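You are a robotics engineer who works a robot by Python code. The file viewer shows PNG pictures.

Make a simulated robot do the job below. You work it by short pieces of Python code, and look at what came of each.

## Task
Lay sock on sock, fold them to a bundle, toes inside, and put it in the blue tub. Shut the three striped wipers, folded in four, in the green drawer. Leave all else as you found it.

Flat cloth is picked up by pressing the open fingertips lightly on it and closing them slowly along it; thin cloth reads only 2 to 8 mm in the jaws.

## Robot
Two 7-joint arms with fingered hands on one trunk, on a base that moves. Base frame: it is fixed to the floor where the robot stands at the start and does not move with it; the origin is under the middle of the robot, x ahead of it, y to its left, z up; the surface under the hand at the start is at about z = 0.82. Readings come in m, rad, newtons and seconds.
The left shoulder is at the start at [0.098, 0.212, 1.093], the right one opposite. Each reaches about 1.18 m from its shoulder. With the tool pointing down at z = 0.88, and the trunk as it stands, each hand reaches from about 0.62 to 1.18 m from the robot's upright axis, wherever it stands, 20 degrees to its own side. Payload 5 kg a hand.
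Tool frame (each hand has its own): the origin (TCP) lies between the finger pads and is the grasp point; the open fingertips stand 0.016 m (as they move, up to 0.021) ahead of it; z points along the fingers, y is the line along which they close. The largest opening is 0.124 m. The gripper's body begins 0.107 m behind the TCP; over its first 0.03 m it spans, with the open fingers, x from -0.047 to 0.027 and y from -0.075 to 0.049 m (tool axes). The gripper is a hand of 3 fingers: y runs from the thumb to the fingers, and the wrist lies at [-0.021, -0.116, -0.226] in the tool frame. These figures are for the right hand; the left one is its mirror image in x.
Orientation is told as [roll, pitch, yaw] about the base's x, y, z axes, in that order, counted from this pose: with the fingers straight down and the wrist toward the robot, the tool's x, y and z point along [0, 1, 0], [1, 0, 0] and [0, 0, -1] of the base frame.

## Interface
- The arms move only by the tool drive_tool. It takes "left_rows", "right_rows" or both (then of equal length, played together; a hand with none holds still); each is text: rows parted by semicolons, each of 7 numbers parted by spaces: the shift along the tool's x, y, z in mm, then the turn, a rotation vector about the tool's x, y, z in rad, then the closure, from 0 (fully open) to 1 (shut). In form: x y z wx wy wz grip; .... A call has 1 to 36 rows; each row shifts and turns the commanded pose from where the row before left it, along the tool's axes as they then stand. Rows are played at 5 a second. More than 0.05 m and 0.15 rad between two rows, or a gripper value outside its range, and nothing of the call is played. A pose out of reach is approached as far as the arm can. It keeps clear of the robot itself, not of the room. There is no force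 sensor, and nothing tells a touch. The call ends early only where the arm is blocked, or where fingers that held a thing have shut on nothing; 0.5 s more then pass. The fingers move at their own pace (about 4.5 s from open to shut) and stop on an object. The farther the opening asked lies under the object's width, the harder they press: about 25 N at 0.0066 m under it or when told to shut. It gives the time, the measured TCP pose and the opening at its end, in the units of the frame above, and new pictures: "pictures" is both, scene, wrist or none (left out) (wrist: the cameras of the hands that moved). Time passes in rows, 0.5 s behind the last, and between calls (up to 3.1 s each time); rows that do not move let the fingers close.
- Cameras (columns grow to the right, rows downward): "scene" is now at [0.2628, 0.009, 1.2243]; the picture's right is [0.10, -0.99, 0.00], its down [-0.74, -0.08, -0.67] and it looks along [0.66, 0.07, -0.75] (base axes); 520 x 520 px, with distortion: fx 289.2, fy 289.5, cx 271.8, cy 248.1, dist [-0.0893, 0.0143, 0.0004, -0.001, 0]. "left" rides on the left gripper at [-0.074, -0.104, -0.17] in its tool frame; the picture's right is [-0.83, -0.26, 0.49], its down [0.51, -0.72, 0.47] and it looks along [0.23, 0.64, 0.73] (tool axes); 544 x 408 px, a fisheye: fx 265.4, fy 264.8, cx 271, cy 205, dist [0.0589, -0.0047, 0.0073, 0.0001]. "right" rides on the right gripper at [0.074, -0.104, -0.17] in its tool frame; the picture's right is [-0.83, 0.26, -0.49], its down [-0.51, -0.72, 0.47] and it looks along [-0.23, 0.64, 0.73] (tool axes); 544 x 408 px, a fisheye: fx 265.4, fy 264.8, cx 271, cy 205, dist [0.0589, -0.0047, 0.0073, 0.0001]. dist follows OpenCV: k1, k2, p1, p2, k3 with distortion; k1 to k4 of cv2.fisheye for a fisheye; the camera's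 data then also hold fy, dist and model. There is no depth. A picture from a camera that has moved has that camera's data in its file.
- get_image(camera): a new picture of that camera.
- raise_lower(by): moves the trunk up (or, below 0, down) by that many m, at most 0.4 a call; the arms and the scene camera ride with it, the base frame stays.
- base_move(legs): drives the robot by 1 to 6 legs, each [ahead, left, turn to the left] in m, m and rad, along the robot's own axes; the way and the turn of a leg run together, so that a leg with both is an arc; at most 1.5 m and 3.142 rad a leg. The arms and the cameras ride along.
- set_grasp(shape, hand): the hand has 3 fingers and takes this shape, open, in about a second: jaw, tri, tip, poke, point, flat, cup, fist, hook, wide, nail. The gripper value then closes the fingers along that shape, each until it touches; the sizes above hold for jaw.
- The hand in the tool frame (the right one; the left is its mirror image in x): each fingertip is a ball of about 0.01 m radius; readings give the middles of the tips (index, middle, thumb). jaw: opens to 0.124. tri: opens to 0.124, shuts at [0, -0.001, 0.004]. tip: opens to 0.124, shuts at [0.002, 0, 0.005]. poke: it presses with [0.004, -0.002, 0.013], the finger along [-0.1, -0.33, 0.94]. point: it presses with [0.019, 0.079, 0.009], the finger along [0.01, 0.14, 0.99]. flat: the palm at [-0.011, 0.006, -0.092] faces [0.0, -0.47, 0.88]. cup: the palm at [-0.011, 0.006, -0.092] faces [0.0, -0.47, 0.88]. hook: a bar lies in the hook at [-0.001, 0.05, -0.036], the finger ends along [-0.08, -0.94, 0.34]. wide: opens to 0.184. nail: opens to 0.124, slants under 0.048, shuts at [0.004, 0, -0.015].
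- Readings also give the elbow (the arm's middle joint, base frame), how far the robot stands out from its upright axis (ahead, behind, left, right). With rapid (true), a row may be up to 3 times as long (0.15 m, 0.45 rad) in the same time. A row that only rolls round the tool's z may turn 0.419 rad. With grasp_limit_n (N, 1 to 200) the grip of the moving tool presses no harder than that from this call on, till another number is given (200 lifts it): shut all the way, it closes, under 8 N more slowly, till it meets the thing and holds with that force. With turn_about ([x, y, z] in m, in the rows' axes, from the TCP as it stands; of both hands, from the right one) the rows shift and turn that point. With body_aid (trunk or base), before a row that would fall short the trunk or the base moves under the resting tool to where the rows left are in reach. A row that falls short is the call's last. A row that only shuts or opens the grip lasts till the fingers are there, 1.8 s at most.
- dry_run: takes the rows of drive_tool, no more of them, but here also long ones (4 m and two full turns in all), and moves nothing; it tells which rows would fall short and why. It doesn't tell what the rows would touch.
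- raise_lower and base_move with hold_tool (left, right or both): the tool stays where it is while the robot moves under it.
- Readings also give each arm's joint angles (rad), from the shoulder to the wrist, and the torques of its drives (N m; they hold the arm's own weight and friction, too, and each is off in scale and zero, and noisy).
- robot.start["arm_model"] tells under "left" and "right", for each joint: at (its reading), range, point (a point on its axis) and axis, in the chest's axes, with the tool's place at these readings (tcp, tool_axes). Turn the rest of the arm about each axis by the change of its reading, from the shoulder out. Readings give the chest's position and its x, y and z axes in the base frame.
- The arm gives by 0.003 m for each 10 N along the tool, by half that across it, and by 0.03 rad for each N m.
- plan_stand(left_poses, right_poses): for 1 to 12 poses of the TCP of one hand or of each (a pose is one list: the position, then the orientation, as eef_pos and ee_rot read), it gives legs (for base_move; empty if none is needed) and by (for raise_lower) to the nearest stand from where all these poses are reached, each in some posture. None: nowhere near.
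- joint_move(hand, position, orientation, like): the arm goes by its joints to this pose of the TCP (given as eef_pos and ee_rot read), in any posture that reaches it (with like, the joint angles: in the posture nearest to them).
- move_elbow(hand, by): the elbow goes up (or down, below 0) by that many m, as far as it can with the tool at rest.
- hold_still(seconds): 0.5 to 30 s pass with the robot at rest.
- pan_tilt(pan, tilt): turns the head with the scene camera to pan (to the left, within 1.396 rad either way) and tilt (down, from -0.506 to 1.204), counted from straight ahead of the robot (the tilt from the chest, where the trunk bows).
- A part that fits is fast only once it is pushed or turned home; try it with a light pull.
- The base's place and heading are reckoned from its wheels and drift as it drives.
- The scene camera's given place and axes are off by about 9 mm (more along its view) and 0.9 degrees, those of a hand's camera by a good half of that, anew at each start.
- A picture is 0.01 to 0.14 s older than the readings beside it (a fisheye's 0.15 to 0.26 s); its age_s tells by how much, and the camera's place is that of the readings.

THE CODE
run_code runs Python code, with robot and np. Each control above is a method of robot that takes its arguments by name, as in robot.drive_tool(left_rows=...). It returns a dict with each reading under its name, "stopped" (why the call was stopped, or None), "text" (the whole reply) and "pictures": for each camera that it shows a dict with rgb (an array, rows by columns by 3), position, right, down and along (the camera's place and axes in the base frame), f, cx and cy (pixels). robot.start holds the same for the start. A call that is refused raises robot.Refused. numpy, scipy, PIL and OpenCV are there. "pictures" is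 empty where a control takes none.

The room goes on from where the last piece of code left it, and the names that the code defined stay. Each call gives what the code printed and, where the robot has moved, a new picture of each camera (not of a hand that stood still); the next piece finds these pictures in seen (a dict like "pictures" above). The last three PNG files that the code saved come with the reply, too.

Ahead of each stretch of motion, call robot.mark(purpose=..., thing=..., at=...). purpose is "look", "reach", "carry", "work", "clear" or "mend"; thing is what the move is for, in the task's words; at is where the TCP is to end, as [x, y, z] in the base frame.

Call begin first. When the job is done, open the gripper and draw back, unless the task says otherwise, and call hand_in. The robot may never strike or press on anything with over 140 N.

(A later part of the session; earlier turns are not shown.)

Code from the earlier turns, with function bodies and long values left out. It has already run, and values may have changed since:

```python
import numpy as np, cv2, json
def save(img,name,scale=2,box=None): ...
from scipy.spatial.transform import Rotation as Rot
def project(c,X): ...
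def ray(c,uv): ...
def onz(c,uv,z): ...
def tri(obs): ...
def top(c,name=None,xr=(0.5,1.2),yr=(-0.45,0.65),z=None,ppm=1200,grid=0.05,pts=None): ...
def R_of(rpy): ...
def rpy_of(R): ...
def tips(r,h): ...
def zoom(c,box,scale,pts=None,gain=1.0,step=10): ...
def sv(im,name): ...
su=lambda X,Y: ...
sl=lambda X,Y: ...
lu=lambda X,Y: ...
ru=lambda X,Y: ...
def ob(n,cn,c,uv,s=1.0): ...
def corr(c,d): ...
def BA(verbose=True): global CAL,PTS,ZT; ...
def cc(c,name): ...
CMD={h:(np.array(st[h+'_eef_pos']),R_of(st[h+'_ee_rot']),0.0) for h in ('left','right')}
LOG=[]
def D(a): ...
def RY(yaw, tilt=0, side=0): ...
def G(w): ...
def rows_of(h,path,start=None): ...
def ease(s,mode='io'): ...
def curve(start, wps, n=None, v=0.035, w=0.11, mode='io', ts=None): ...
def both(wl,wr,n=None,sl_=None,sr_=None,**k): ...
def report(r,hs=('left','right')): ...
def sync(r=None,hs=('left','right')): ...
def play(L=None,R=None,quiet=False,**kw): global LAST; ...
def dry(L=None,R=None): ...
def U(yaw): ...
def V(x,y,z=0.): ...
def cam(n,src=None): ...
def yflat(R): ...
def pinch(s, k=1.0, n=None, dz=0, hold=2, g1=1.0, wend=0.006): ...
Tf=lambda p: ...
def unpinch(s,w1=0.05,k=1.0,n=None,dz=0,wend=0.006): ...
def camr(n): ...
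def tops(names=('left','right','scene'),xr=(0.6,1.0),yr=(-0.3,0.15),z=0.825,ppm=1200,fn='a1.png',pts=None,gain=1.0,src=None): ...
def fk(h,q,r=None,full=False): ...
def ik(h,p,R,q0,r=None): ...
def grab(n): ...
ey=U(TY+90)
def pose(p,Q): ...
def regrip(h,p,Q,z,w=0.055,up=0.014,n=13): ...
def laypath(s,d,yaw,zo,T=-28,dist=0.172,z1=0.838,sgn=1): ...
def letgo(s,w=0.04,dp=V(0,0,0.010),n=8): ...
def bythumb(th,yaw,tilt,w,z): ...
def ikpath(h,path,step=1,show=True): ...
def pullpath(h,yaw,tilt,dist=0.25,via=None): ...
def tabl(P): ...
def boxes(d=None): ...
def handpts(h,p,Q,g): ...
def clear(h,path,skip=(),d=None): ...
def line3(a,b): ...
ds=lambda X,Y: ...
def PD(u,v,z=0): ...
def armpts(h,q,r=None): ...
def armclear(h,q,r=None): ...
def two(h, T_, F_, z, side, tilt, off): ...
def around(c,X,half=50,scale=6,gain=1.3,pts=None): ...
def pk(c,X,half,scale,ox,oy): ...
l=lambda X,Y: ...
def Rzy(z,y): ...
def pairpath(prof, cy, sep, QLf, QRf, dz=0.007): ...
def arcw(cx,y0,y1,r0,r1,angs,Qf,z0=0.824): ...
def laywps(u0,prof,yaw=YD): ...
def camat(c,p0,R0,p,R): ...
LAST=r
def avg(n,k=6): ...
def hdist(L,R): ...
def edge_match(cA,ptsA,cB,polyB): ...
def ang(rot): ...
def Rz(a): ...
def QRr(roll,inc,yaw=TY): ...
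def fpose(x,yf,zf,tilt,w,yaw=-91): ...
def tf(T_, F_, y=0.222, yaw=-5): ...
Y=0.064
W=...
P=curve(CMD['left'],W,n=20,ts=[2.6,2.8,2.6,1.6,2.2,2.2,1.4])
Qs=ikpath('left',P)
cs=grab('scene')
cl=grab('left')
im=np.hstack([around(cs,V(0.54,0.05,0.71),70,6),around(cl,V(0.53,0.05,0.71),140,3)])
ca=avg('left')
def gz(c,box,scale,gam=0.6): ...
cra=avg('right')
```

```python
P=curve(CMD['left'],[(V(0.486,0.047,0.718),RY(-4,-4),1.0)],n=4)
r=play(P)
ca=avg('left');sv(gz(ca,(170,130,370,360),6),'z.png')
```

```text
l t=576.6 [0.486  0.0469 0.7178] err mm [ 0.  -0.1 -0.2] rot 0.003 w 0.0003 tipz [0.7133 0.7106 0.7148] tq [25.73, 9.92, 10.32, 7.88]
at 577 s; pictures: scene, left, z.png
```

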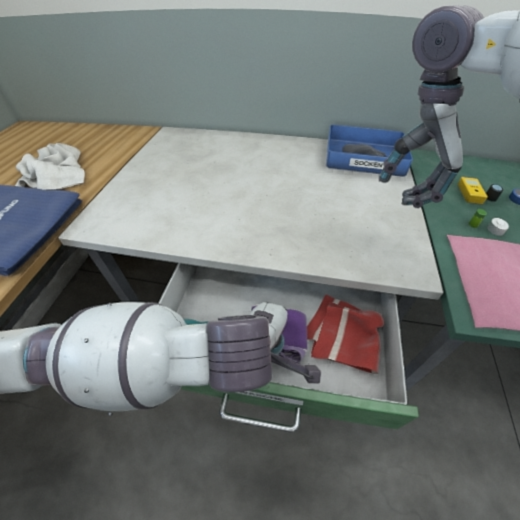

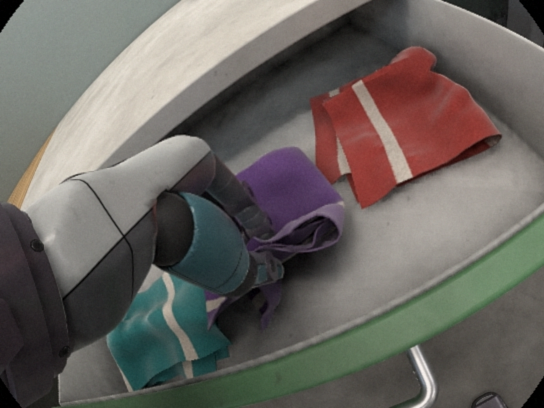

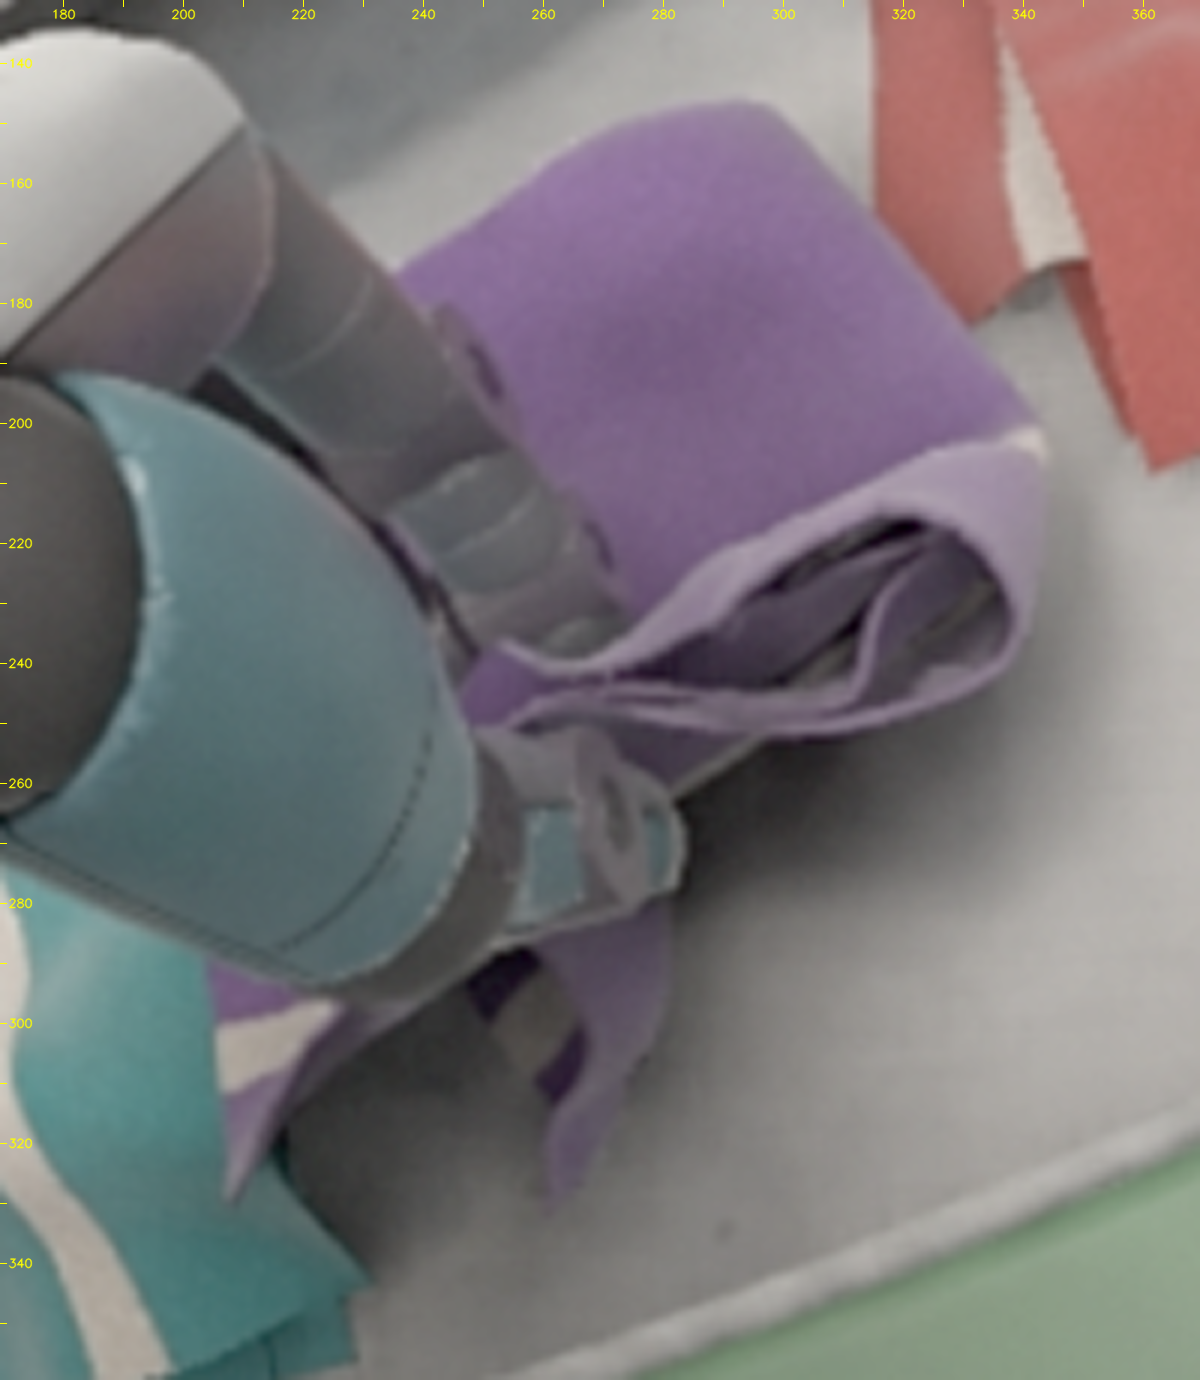

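```python
robot.mark(purpose='clear',thing='purple striped wiper in the green drawer',at=[0.50,0.047,0.79])
P=unpinch(CMD['left'],w1=0.026,k=-0.2,n=6)
P=[(p+V(0,0,0.004*min(1,(i+1)/4)),Q,g) for i,(p,Q,g) in enumerate(P)]
P+=curve(P[-1],[(P[-1][0]+V(0.002,0,0.025),RY(-4,-5),G(0.03)),(V(0.50,0.047,0.79),RY(-4,-6),G(0.03))],n=7,ts=[1.,1.])
print(clear('left',P));Qs=ikpath('left',P)
r=dry(P)
if 'every row' in r['text']:
    r=play(P)
    ca=avg('left');sv(gz(ca,(170,130,390,380),5),'z.png')
```

```text
{'front': (0.014, 5, 7), 'handle': (0.056, 5, 6), 'table': (0.052, 12, 4), 'sideL': (0.193, 1, 8), 'sideR': (0.187, 0, 11)}
  min [ 1.23  0.72 -1.33  2.39  0.29 -1.75  1.34] max [ 1.33  0.75 -1.23  2.43  0.49 -1.64  1.36] err 0.0
every row is in reach
left fingertips at the last pose, as now bent (base frame): [[0.513, 0.038, 0.784], [0.513, 0.061, 0.783], [0.493, 0.047, 0.788]]
l t=580.3 [0.4996 0.0474 0.7894] err mm [-0.4  0.4 -0.6] rot 0.004 w 0.029 tipz [0.7816 0.783  0.7887] tq [29.36, 7.94, 11.66, 6.81]
at 580 s; pictures: scene, left, z.png
```

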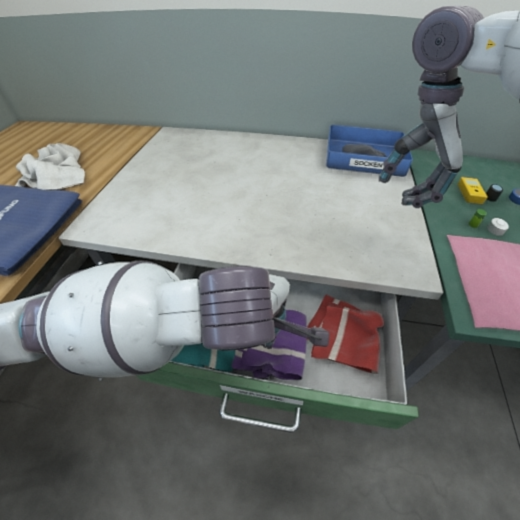

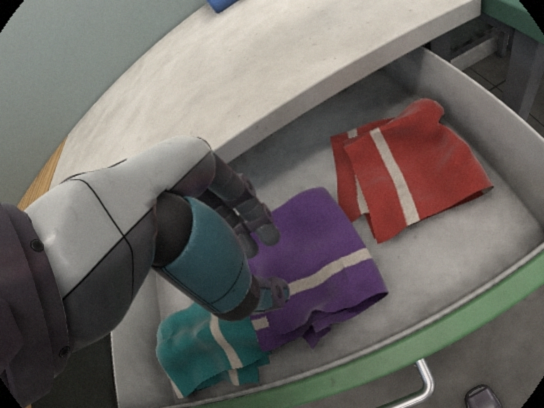

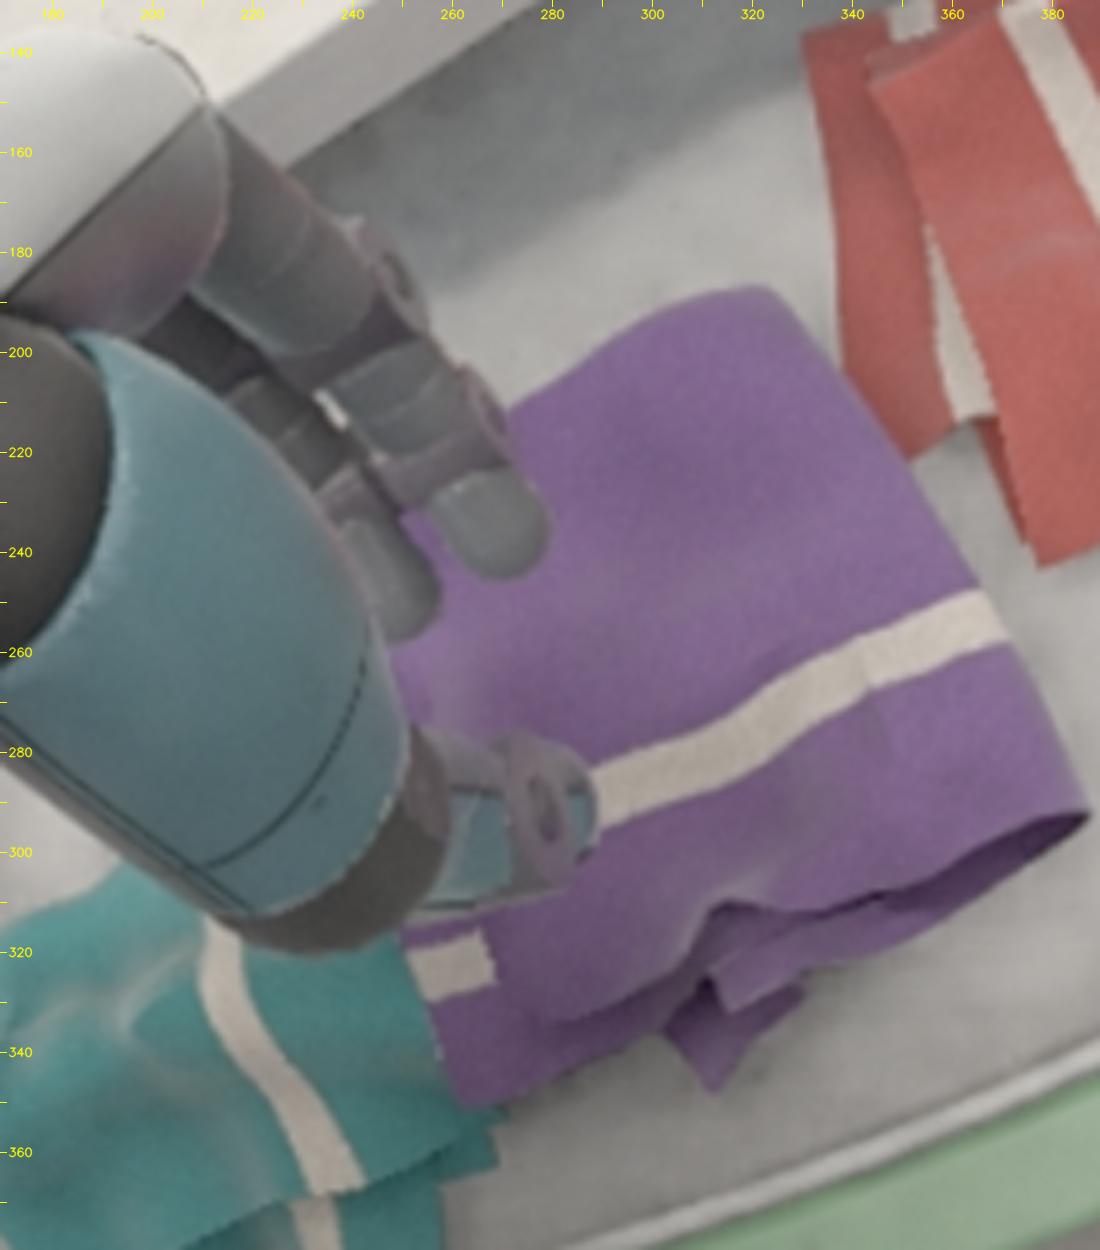

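```python
def G2(c,gam=0.6):
    c2=dict(c);c2['rgb']=(255*(c['rgb']/255.)**gam).astype(np.uint8);return c2
csa=avg('scene');cra=avg('right')
a=top(G2(ca),'t.png',xr=(0.40,0.63),yr=(-0.08,0.20),z=0.698,ppm=4500,grid=0.02)
b=top(G2(csa),'t2.png',xr=(0.40,0.63),yr=(-0.08,0.20),z=0.703,ppm=4500,grid=0.02)
sv(gz(ca,(240,290,400,370),10,0.5),'z.png')
```

```text
at 580 s; pictures: t.png, t2.png, z.png
```

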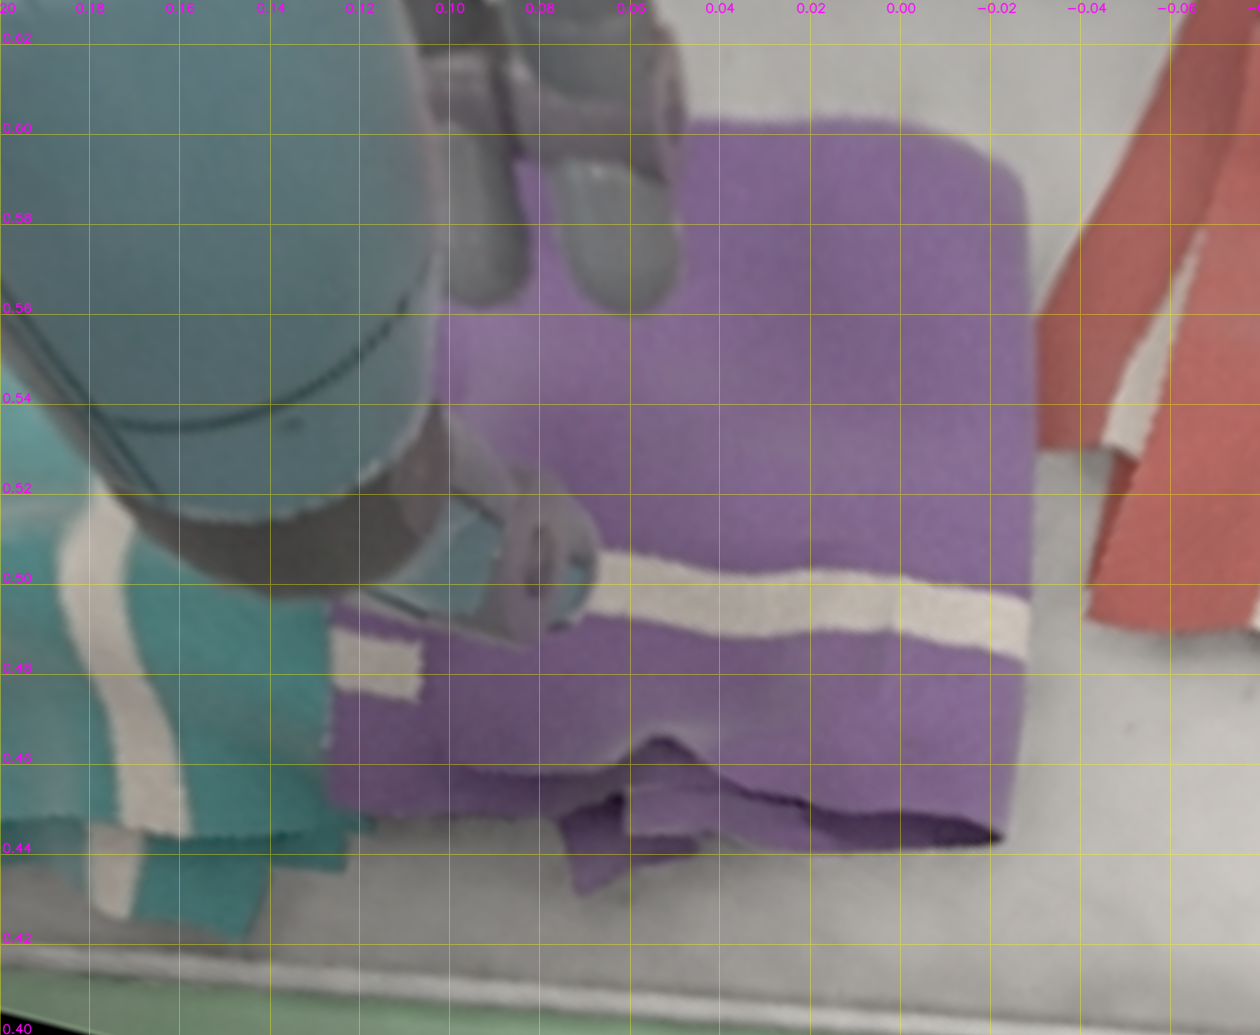

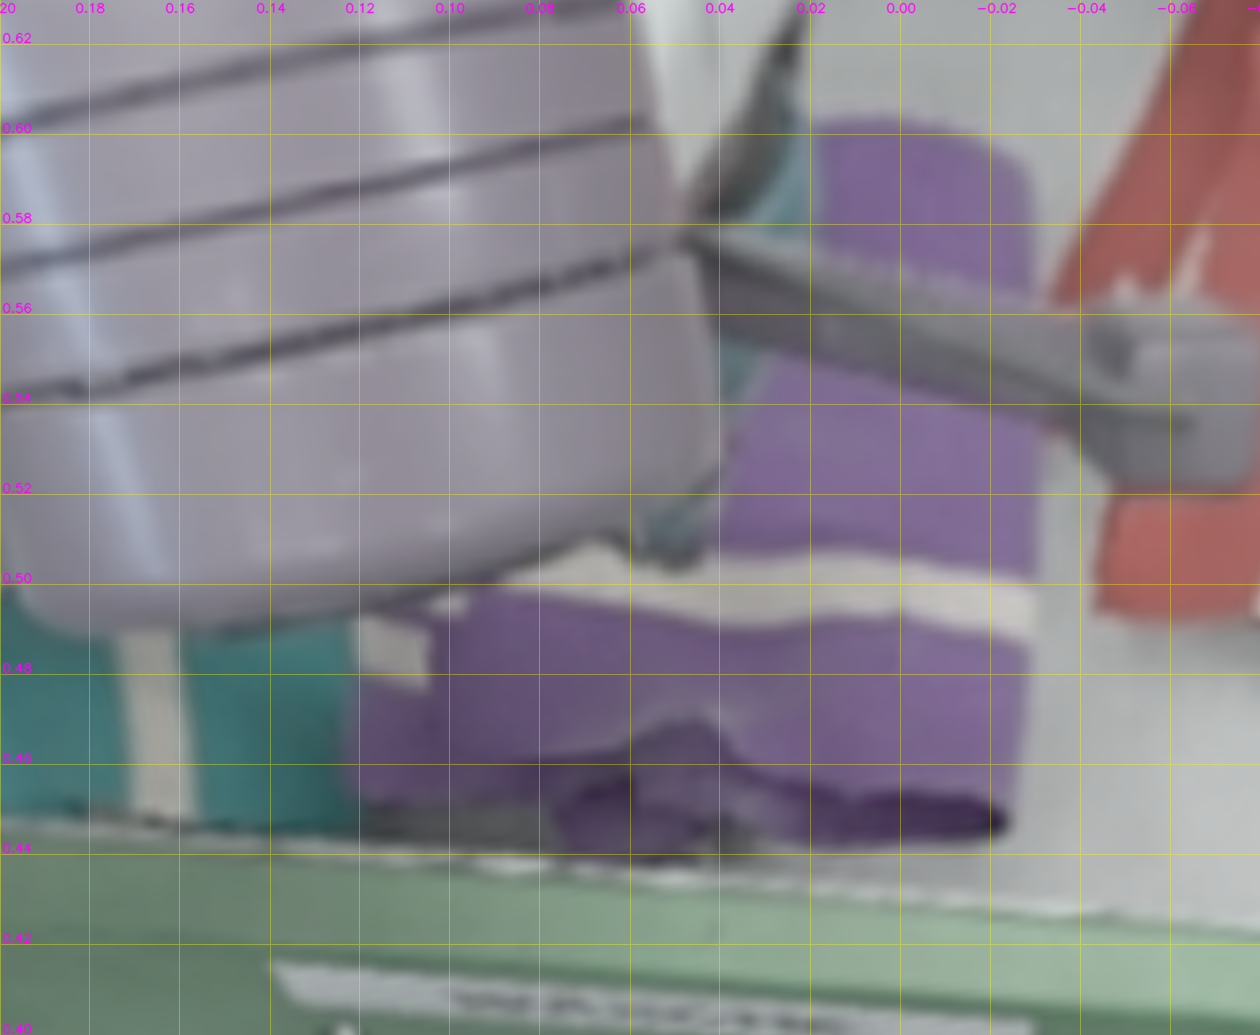

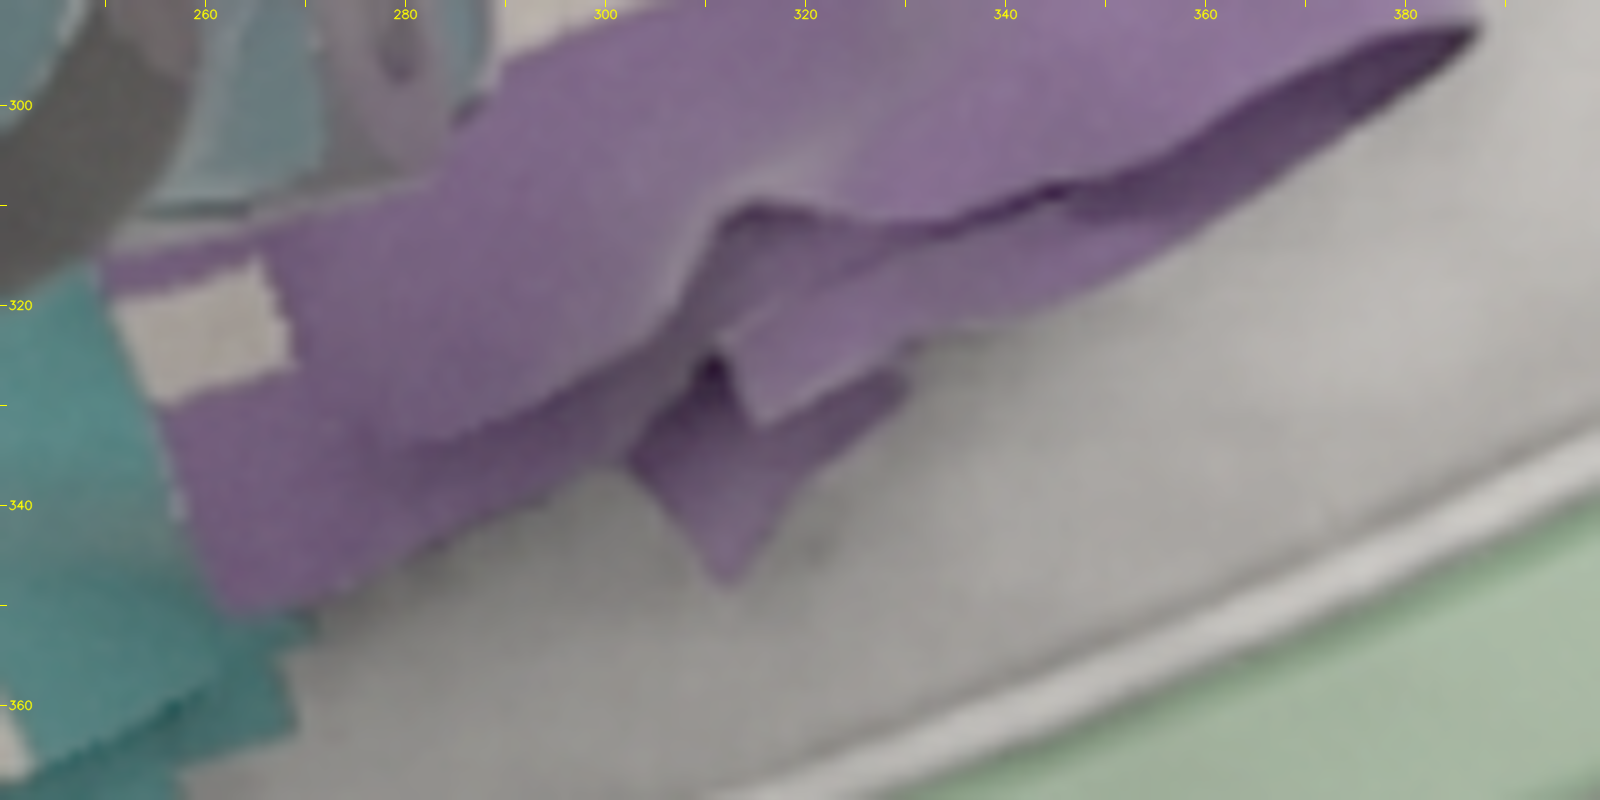

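```python
def QL(yaw,tilt,lean): return Rot.from_rotvec(ey*D(lean)).as_matrix()@RY(yaw,tilt)
def thpose(T,Q,w): return (np.asarray(T,float)-Q@V(0,-w/2-0.0105,0.003),Q,G(w))
print(QL(-90,0,20)[:,2])
T=V(0.438,0.066,0.699);res=[]
for yaw in (-30,-45,-60,-75,-90):
  for tilt in (10,20,30):
    for lean in (15,25,35):
      for w in (0.03,):
        Q=QL(yaw,tilt,lean);s=thpose(T,Q,w);P_,r_=handpts('left',*s)
        fz=min(P_[0,2],P_[1,2])-T[2];c=clear('left',[s])
        if fz<0.006 or c['front'][0]<0.005: continue
        q,e,er=ik('left',s[0],Q,LAST['left_joint angles'])
        print(yaw,tilt,lean,w,'fz %.3f'%fz,c['front'],c['table'][0],c['sideL'][0],np.round(q,2),round(e,4),armclear('left',q)['front'])
print([ (j['range']) for j in robot.start['arm_model']['left']['joints']] if 'joints' in robot.start['arm_model']['left'] else robot.start['arm_model']['left'].keys())
```

```text
[-0.3411  0.0245 -0.9397]
-75 20 15 0.03 fz 0.007 (0.008, 0, 7) 0.124 0.064 [ 0.95  0.98 -0.98  2.19  1.4  -0.73 -0.39] 0.0 (0.103, 7)
-75 30 25 0.03 fz 0.009 (0.011, 0, 7) 0.109 0.025 [ 0.6   0.77 -0.52  2.12  1.53 -0.98 -0.53] 0.0 (0.065, 6)
-90 20 15 0.03 fz 0.010 (0.018, 0, 0) 0.085 0.052 [ 0.72  0.74 -0.6   2.09  1.56 -1.17 -0.75] 0.0 (0.076, 6)
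-90 30 15 0.03 fz 0.018 (0.016, 0, 7) 0.086 0.013 [ 0.53  0.57 -0.33  2.05  1.61 -1.29 -0.9 ] 0.0 (0.04, 6)
-90 30 25 0.03 fz 0.013 (0.018, 0, 2) 0.06 0.004 [ 0.57  0.53 -0.33  1.98  1.64 -1.38 -0.77] 0.0 (0.03, 6)
-90 30 35 0.03 fz 0.008 (0.018, 0, 2) 0.036 -0.01 [ 0.6   0.49 -0.33  1.91  1.67 -1.46 -0.65] 0.0 (0.018, 5)
dict_keys(['at', 'range', 'point', 'axis', 'slides', 'tcp', 'tool_axes'])
at 580 s; pictures: none, as the robot has not moved
```

```python
print(robot.start['arm_model']['left']['range'])
PK=np.array([(-0.003,0.001,0.004,0.01),(-0.006,0.010,-0.025,0.013),(-0.009,0.025,-0.055,0.021),(0.016,0.028,-0.04,0.022),(0.016,0.0,-0.035,0.02),(0.0,-0.049,-0.06,0.021),(0.0,-0.045,-0.035,0.018),(0.004,0.03,-0.10,0.03),(0.004,-0.03,-0.125,0.04),(0.015,-0.07,-0.175,0.045),(0.021,-0.116,-0.226,0.06),(-0.074,-0.104,-0.17,0.022)])
def clearS(S,path,d=None):
    out={}
    for i,(p,Q,g) in enumerate(path):
        P_=tabl(p+S[:,:3]@Q.T)
        for n,(lo,hi) in boxes(d).items():
            dd=np.linalg.norm(np.maximum(np.maximum(np.array(lo)-P_,P_-np.array(hi)),0),axis=1)-S[:,3]
            if n not in out or dd.min()<out[n][0]: out[n]=(round(float(dd.min()),3),i,int(dd.argmin()))
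    return out
def pkpose(T,Q,g=0.0): return (np.asarray(T,float)-Q@PK[0,:3],Q,g)
for yaw in (-20,-35,-50,-65,-80):
  for tilt in (-10,0,10):
    for lean in (15,25,35):
        Q=QL(yaw,tilt,lean);s=pkpose(T,Q);P_=s[0]+PK[:,:3]@Q.T
        low=(P_[2:,2]-PK[2:,3]).min()-(T[2]-0.01);c=clearS(PK,[s])
        if c['front'][0]<0.004: continue
        q,e,er=ik('left',s[0],Q,LAST['left_joint angles'])
        print(yaw,tilt,lean,'low %.3f'%low,c['front'],c['table'][0],c['sideL'][0],np.round(q,2),round(e,4),armclear('left',q)['front'],(P_[-1]).round(2))
```

```text
[[-1.15192, 2.96706], [-0.40143, 2.56563], [-2.56563, 2.56563], [0.03491, 2.51327], [-2.86234, 2.86234], [-2.00713, 2.00713], [-3.00197, 3.00197]]
-20 -10 35 low -0.002 (0.008, 0, 6) 0.072 0.167 [ 1.23  0.72 -1.12  2.1   1.12 -1.66  0.9 ] 0.0 (0.132, 4) [0.47 0.02 0.91]
-35 -10 35 low -0.003 (0.012, 0, 6) 0.068 0.158 [ 1.21  0.73 -1.1   2.07  1.21 -1.58  0.62] 0.0 (0.128, 4) [0.46 0.04 0.91]
-50 -10 25 low 0.007 (0.008, 0, 6) 0.086 0.158 [ 1.22  0.79 -1.14  2.14  1.17 -1.41  0.38] 0.0 (0.141, 4) [0.43 0.07 0.91]
-50 -10 35 low -0.002 (0.017, 0, 6) 0.058 0.146 [ 1.18  0.72 -1.05  2.03  1.3  -1.54  0.33] 0.0 (0.12, 4) [0.46 0.07 0.91]
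-50 0 35 low 0.005 (0.009, 0, 6) 0.081 0.129 [ 1.15  0.82 -1.06  2.11  1.26 -1.34  0.34] 0.0 (0.131, 5) [0.44 0.09 0.91]
-65 -10 15 low 0.017 (0.007, 0, 6) 0.107 0.157 [ 1.25  0.84 -1.19  2.2   1.14 -1.27  0.13] 0.0 (0.15, 5) [0.39 0.1  0.91]
-65 -10 25 low 0.009 (0.016, 0, 6) 0.08 0.147 [ 1.19  0.77 -1.08  2.09  1.29 -1.41  0.07] 0.0 (0.13, 4) [0.43 0.1  0.91]
-65 -10 35 low 0.001 (0.019, 0, 0) 0.047 0.134 [ 1.14  0.69 -0.99  1.98  1.4  -1.55  0.04] 0.0 (0.107, 4) [0.47 0.09 0.91]
-65 0 25 low 0.015 (0.01, 0, 6) 0.096 0.12 [ 1.13  0.86 -1.06  2.15  1.29 -1.2   0.03] 0.0 (0.133, 5) [0.41 0.13 0.9 ]
-65 0 35 low 0.007 (0.017, 0, 6) 0.064 0.108 [ 1.07  0.78 -0.95  2.04  1.4  -1.37  0.01] 0.0 (0.114, 5) [0.45 0.12 0.91]
-65 10 35 low 0.013 (0.01, 0, 6) 0.081 0.082 [ 1.    0.86 -0.9   2.09  1.42 -1.17 -0.04] 0.0 (0.114, 5) [0.43 0.15 0.9 ]
-80 -10 15 low 0.018 (0.017, 0, 6) 0.101 0.152 [ 1.21  0.81 -1.13  2.15  1.27 -1.31 -0.19] 0.0 (0.142, 4) [0.41 0.12 0.9 ]
-80 -10 25 low 0.012 (0.019, 0, 0) 0.069 0.14 [ 1.15  0.73 -1.01  2.04  1.39 -1.47 -0.23] 0.0 (0.116, 4) [0.44 0.12 0.91]
-80 -10 35 low 0.004 (0.019, 0, 0) 0.031 0.125 [ 1.1   0.65 -0.93  1.92  1.48 -1.61 -0.24] 0.0 (0.094, 4) [0.48 0.12 0.9 ]
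-80 0 15 low 0.023 (0.013, 0, 6) 0.108 0.116 [ 1.12  0.89 -1.06  2.17  1.32 -1.13 -0.29] 0.0 (0.135, 5) [0.4  0.15 0.89]
-80 0 25 low 0.017 (0.019, 0, 0) 0.073 0.106 [ 1.05  0.79 -0.92  2.07  1.44 -1.32 -0.31] 0.0 (0.113, 5) [0.43 0.15 0.9 ]
-80 0 35 low 0.010 (0.019, 0, 0) 0.035 0.091 [ 1.    0.7  -0.83  1.96  1.52 -1.48 -0.29] 0.0 (0.089, 4) [0.47 0.15 0.9 ]
-80 10 15 low 0.023 (0.009, 0, 6) 0.112 0.08 [ 0.99  0.94 -0.95  2.17  1.41 -0.98 -0.43] 0.0 (0.118, 6) [0.39 0.18 0.87]
-80 10 25 low 0.018 (0.015, 0, 6) 0.077 0.071 [ 0.91  0.83 -0.8   2.08  1.5  -1.19 -0.41] 0.0 (0.103, 6) [0.42 0.18 0.88]
-80 10 35 low 0.012 (0.019, 0, 0) 0.041 0.058 [ 0.88  0.73 -0.71  1.98  1.56 -1.37 -0.37] 0.0 (0.079, 5) [0.45 0.18 0.88]
at 580 s; pictures: none, as the robot has not moved
```

```python
robot.mark(purpose='mend',thing='pleated corner of the purple striped wiper',at=[0.438,0.066,0.702])
r=robot.set_grasp(shape='poke',hand='left');LAST=r;LOG.append(r)
print(r['text'][:1500])
print(r['left_fingertips'])
CMD['left']=(CMD['left'][0],CMD['left'][1],0.0)
```

```text
time: 581.9
left_eef_pos: [0.4996, 0.0472, 0.7901]
left_ee_rot: [-0.002, 0.101, -0.07]
left_gripper_width: 0.0
left_shape: poke
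left_fingertips: [[-0.006, -0.0058, 0.0022], [0.013, -0.0038, -0.0536], [-0.0231, 0.005, -0.0438]]
left_joint angles: [1.323, 0.724, -1.222, 2.435, 0.476, -1.749, 1.332]
left_joint torques: [27.82, 9.76, 12.42, 6.94, -1.12, 0.54, 0.02]
left_elbow: [0.36, 0.503, 0.922]
right_eef_pos: [0.7396, -0.1811, 0.9812]
right_ee_rot: [-0.118, 0.48, -1.896]
right_gripper_width: 0.0389
right_shape: jaw
right_fingertips: [[0.0094, 0.0302, 0.0047], [-0.016, 0.0304, 0.0046], [-0.0004, -0.0298, 0.0042]]
right_joint angles: [2.407, 0.74, -1.874, 1.693, -1.333, 1.637, -0.403]
right_joint torques: [37.69, -4.73, 16.3, 0.4, -0.23, 0.98, -0.05]
right_elbow: [0.446, -0.509, 1.2831]
trunk travel left (down, up): [-0.378, 0.185]
robot x, y, heading: [0.0006, 0.0011, -0.002]
stands out: [0.86, 0.28, 0.59, 0.6]
chest position: [0.0652, 0.0003, 1.1944]
chest axes: [[0.8571, 0.0001, -0.5152], [-0.0001, 1.0, -0.0001], [0.5152, 0.0001, 0.8571]]
head pan, tilt: [0.103, 0.841]
[[-0.006, -0.0058, 0.0022], [0.013, -0.0038, -0.0536], [-0.0231, 0.005, -0.0438]]
at 582 s; pictures: scene, left
```

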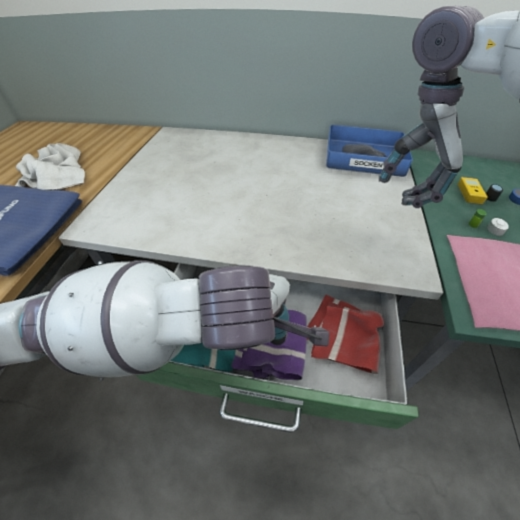

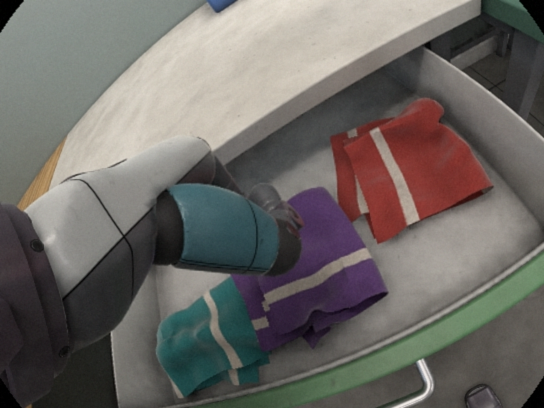

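```python
cb=avg('left')
a=top(G2(cb),'t.png',xr=(0.40,0.63),yr=(-0.05,0.30),z=0.696,ppm=4500,grid=0.02)
PK=np.array([(-0.006,-0.0058,0.0022,0.01),(-0.008,0.006,-0.025,0.013),(-0.010,0.025,-0.055,0.021),(0.016,0.028,-0.05,0.02),(0.013,-0.004,-0.054,0.012),(-0.023,0.005,-0.044,0.011),(-0.018,-0.025,-0.05,0.016),(-0.005,-0.05,-0.08,0.02),(0.004,0.03,-0.10,0.03),(0.004,-0.03,-0.125,0.04),(0.015,-0.07,-0.175,0.045),(0.021,-0.116,-0.226,0.06),(-0.074,-0.104,-0.17,0.022)])
for yaw,tilt,lean in [(-72,-5,17),(-60,-8,20),(-50,-8,22),(-40,-10,22),(-30,-12,22),(-15,-15,20)]:
    Q=QL(yaw,tilt,lean);s=pkpose(T,Q);P_=s[0]+PK[:,:3]@Q.T
    low=(P_[2:,2]-PK[2:,3]).min()-(T[2]-0.01);c=clearS(PK,[s])
    q,e,er=ik('left',s[0],Q,LAST['left_joint angles'])
    print(yaw,tilt,lean,'low %.3f'%low,c['front'],c['table'][0],c['sideL'][0],np.round(q,2),round(e,4),armclear('left',q)['front'],(P_[-1]).round(2),'finger dir',(Q@V(0.1,-0.33,0.94)).round(2))
```

```text
-72 -5 17 low 0.027 (0.013, 0, 6) 0.101 0.136 [ 1.19  0.84 -1.13  2.16  1.24 -1.21 -0.07] 0.0 (0.138, 5) [0.4  0.12 0.9 ] finger dir [-0.29  0.44 -0.85]
-60 -8 20 low 0.020 (0.016, 0, 6) 0.094 0.149 [ 1.22  0.82 -1.16  2.16  1.17 -1.29  0.19] 0.0 (0.141, 5) [0.41 0.09 0.91] finger dir [-0.43  0.47 -0.77]
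-50 -8 22 low 0.017 (0.018, 0, 6) 0.086 0.154 [ 1.23  0.82 -1.17  2.17  1.11 -1.33  0.39] 0.0 (0.144, 5) [0.41 0.07 0.91] finger dir [-0.53  0.44 -0.73]
-40 -10 22 low 0.015 (0.019, 0, 0) 0.081 0.162 [ 1.25  0.8  -1.19  2.18  1.04 -1.41  0.59] 0.0 (0.145, 4) [0.42 0.05 0.91] finger dir [-0.61  0.41 -0.68]
-30 -12 22 low 0.012 (0.019, 0, 0) 0.077 0.167 [ 1.25  0.78 -1.19  2.19  1.   -1.5   0.77] 0.0 (0.143, 4) [0.43 0.03 0.91] finger dir [-0.69  0.37 -0.63]
-15 -15 20 low 0.012 (0.019, 0, 0) 0.075 0.172 [ 1.25  0.75 -1.19  2.2   0.93 -1.63  1.03] 0.0 (0.14, 4) [0.44 0.01 0.9 ] finger dir [-0.77  0.26 -0.59]
at 582 s; pictures: t.png
```

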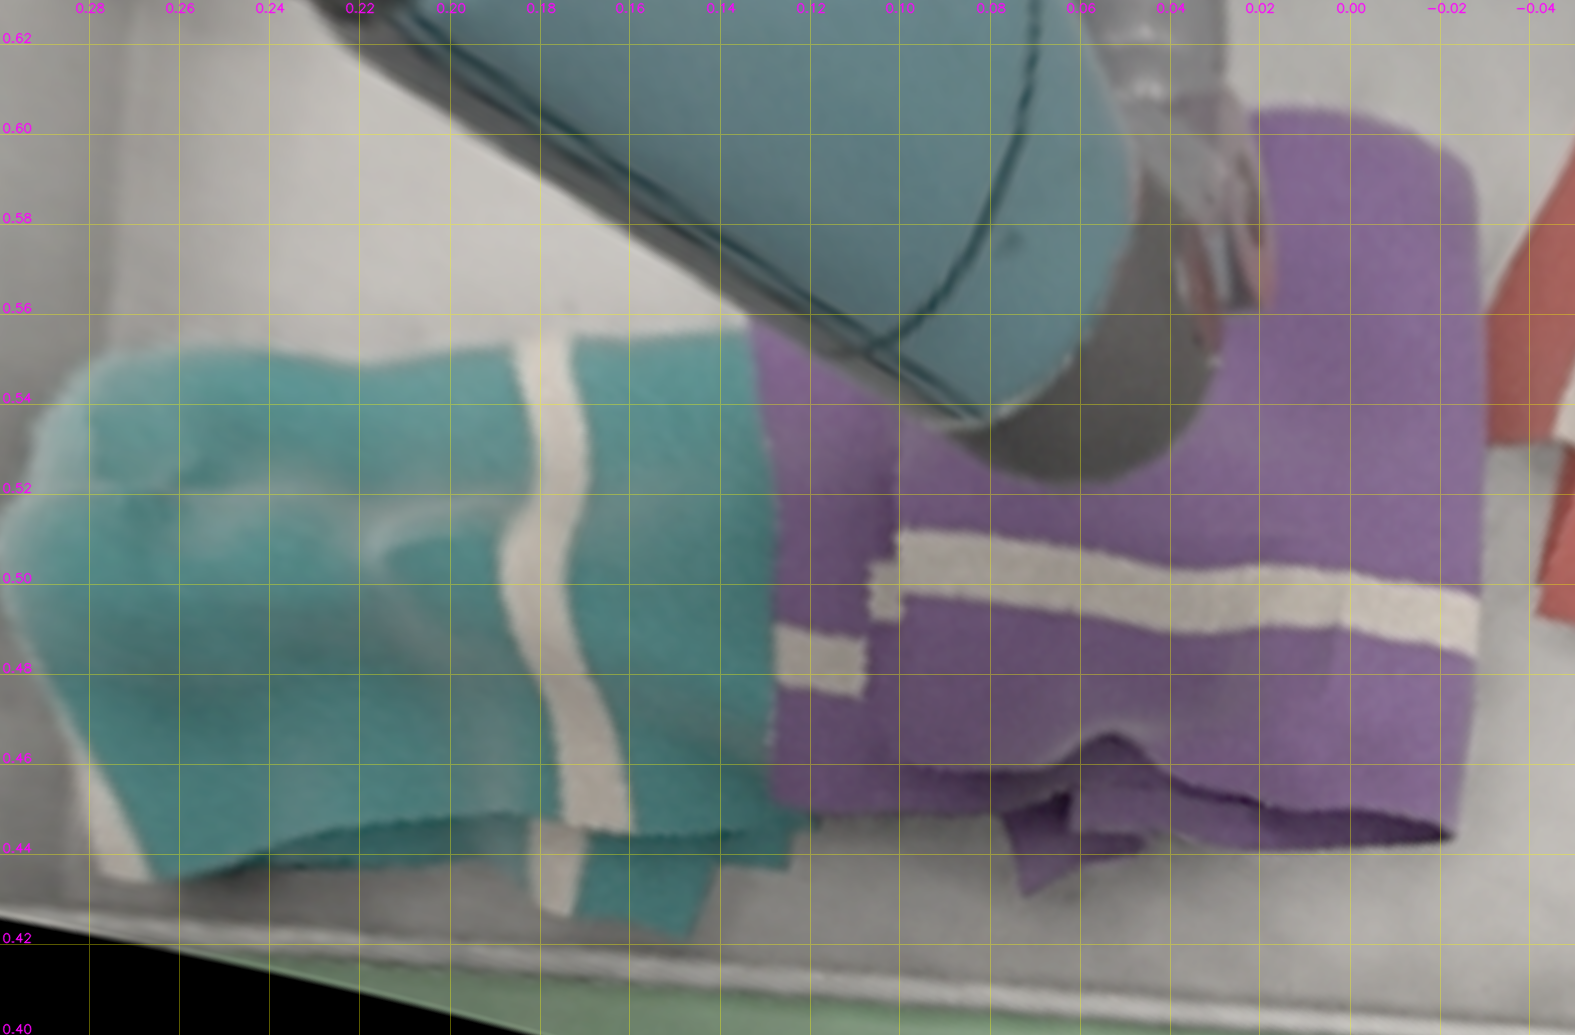

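```python
c0=cc(robot.start['pictures']['scene'],'scene')
top(c0,'t0.png',xr=(0.55,1.25),yr=(-0.4,0.62),ppm=1500)
sv(gz(cb,(140,270,290,405),9,0.6),'z.png')
```

```text
at 582 s; pictures: t0.png, z.png
```

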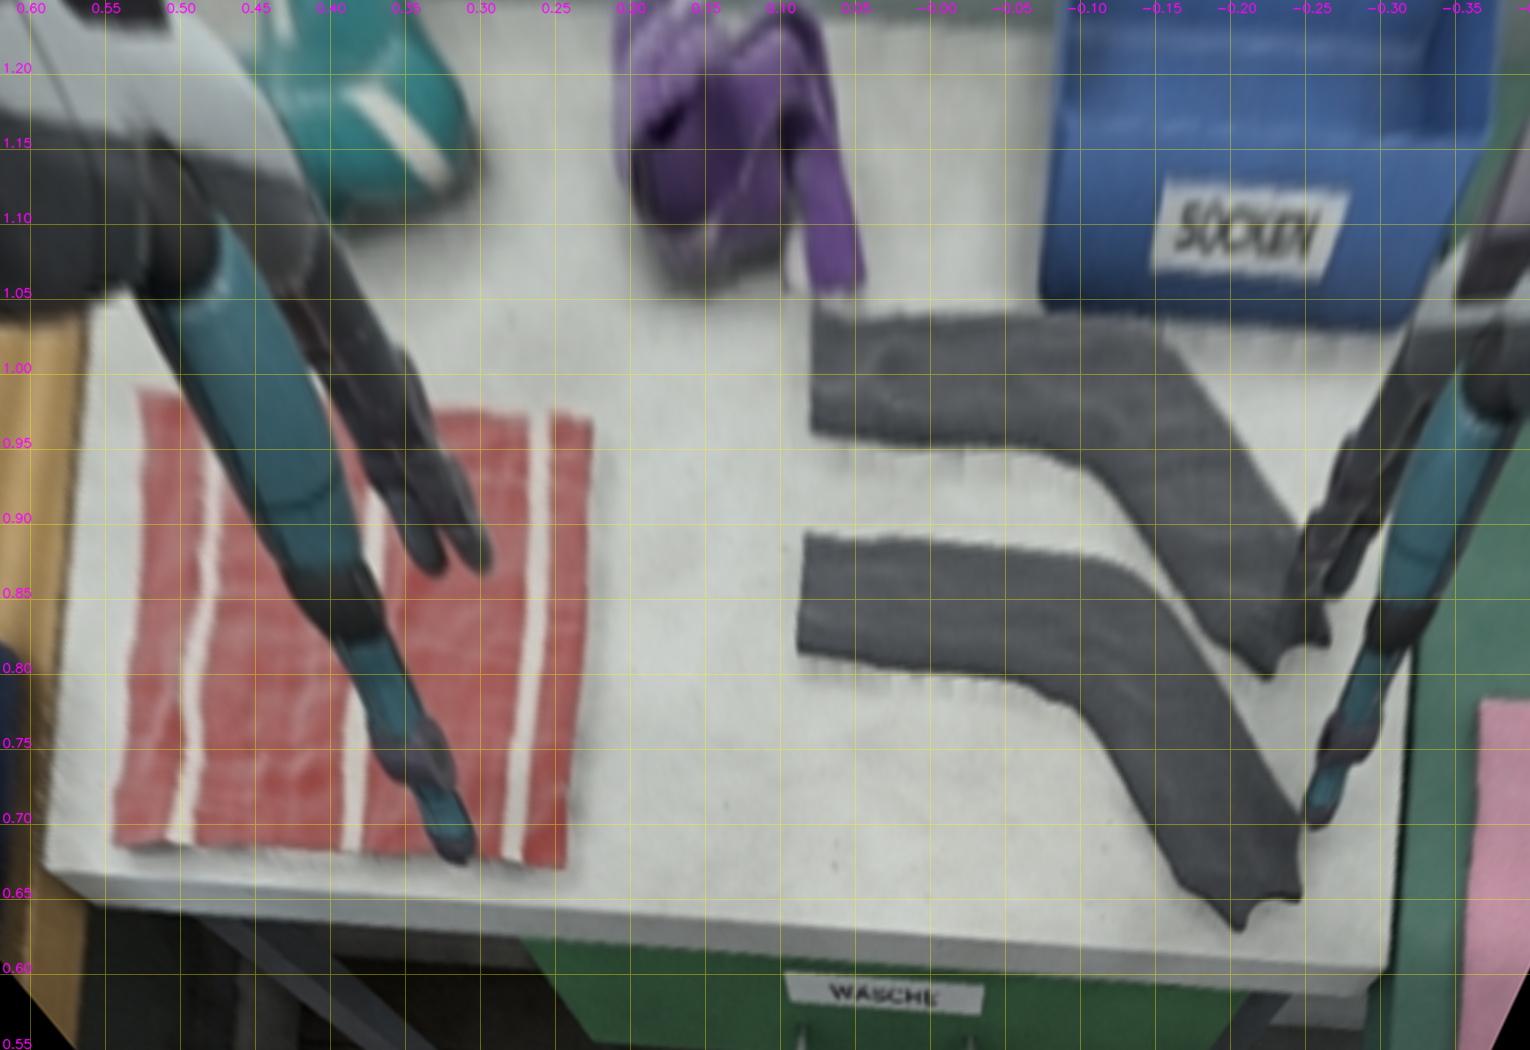

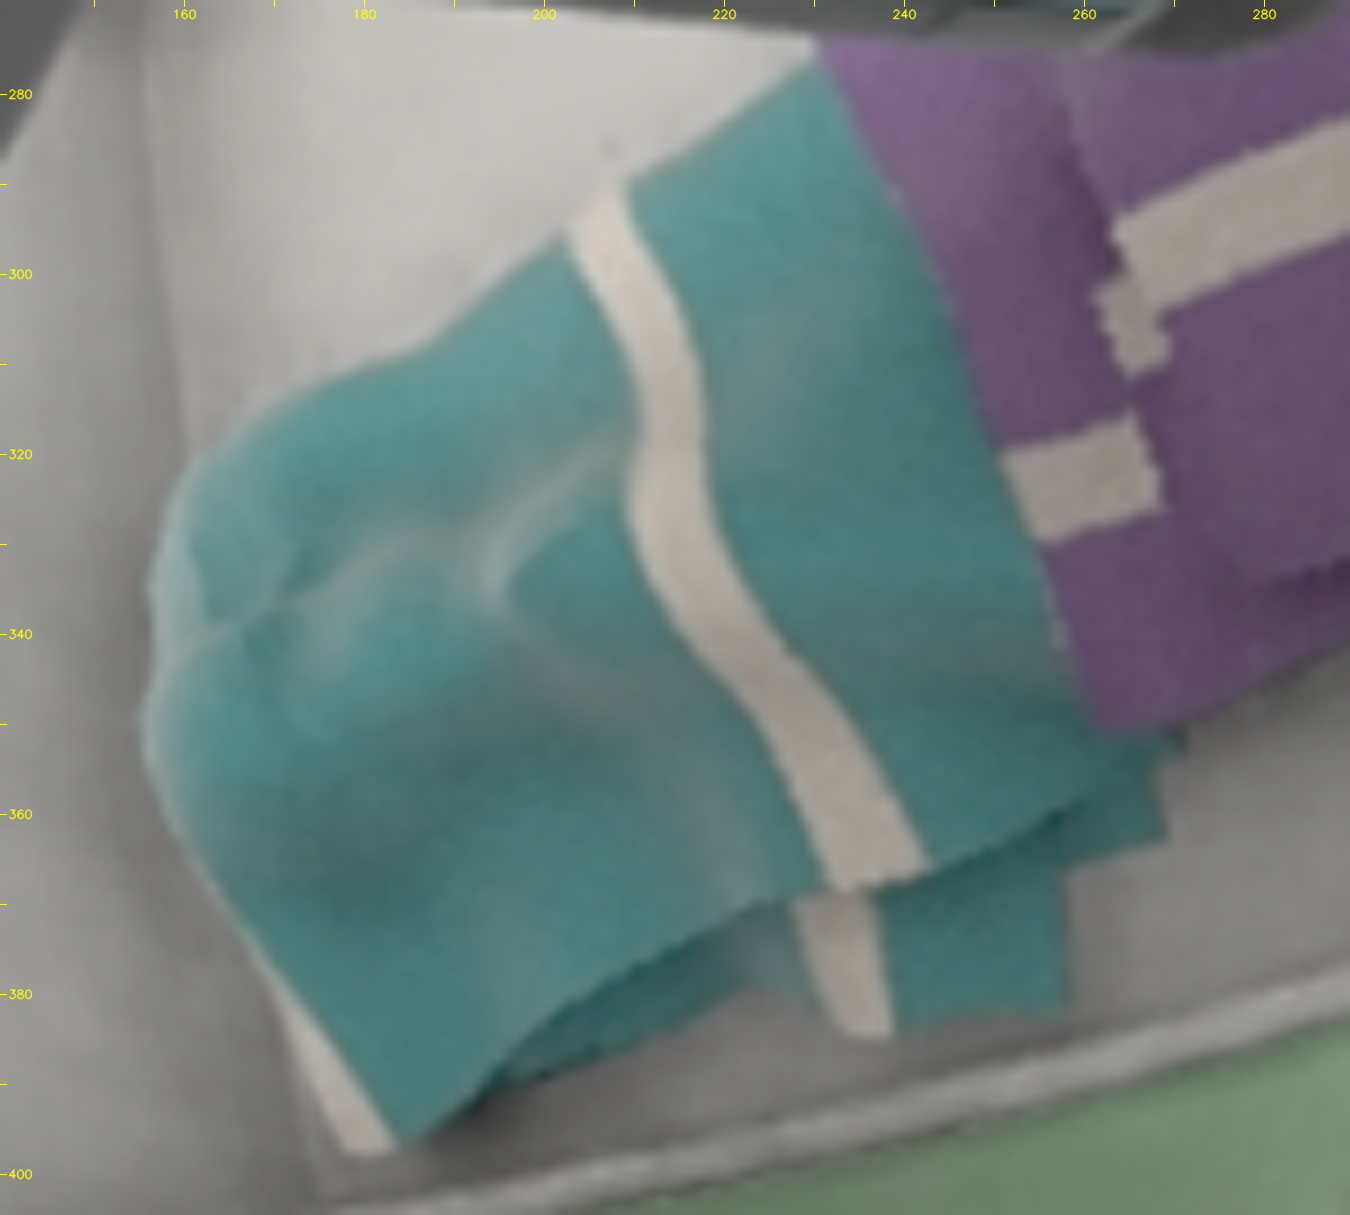

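```python
Qp=QL(-62,-3,18)
W=[pkpose(V(0.478,0.060,0.768),QL(-35,-5,10)),pkpose(V(0.446,0.065,0.732),QL(-58,-3,17)),pkpose(V(0.4385,0.066,0.710),Qp),pkpose(V(0.438,0.0665,0.6985),Qp)]
P=curve(CMD['left'],W,n=16,ts=[5.,4.,2.,2.])
print(clearS(PK,P));Qs=ikpath('left',P);print(min(armclear('left',q)['front'][0] for q in Qs))
print(max(Rot.from_matrix(a[1].T@b[1]).magnitude() for a,b in zip([CMD['left']]+P,P)))
r=dry(P)
```

```text
{'front': (0.011, 14, 6), 'handle': (0.039, 12, 0), 'table': (0.068, 5, 8), 'sideL': (0.135, 15, 11), 'sideR': (0.201, 12, 8)}
  min [ 1.3   0.74 -1.28  2.2   0.52 -1.71  0.18] max [ 1.36  0.91 -1.2   2.43  1.17 -1.09  1.28] err 0.0
0.151
0.10957507257060606
every row is in reach
left fingertips at the last pose, as now bent (base frame): [[0.438, 0.067, 0.7], [0.473, 0.07, 0.746], [0.443, 0.046, 0.744]]
at 582 s; pictures: scene
```

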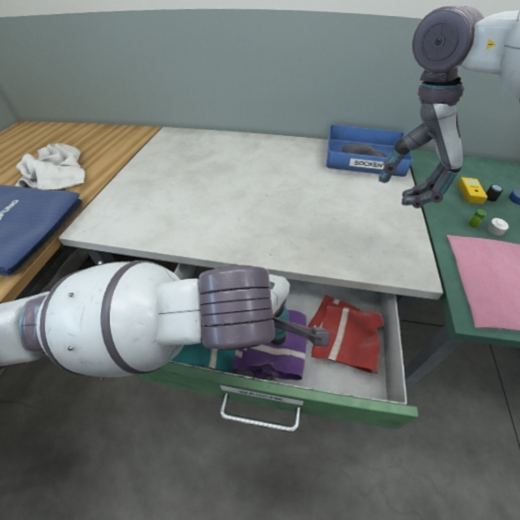

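```python
r=play(P)
print(tips(r,'left').round(4),r['left_elbow'],armclear('left',r['left_joint angles'],r))
cb=avg('left');sv(gz(cb,(180,140,400,360),5),'z.png')
```

```text
l t=585.6 [0.4464 0.063  0.7007] err mm [ 0.1 -1.1  2.9] rot 0.007 w 0.0 tipz [0.6998 0.7505 0.7512] tq [25.21, 16.38, 11.01, 5.19]
[[0.4401 0.0627 0.6998]
 [0.4744 0.0692 0.7505]
 [0.4543 0.0597 0.7512]] [0.315, 0.567, 0.9611] {'front': (0.153, 6), 'handle': (0.233, 8), 'table': (0.183, 8), 'sideL': (0.165, 6), 'sideR': (0.39, 8)}
at 586 s; pictures: scene, left, z.png
```

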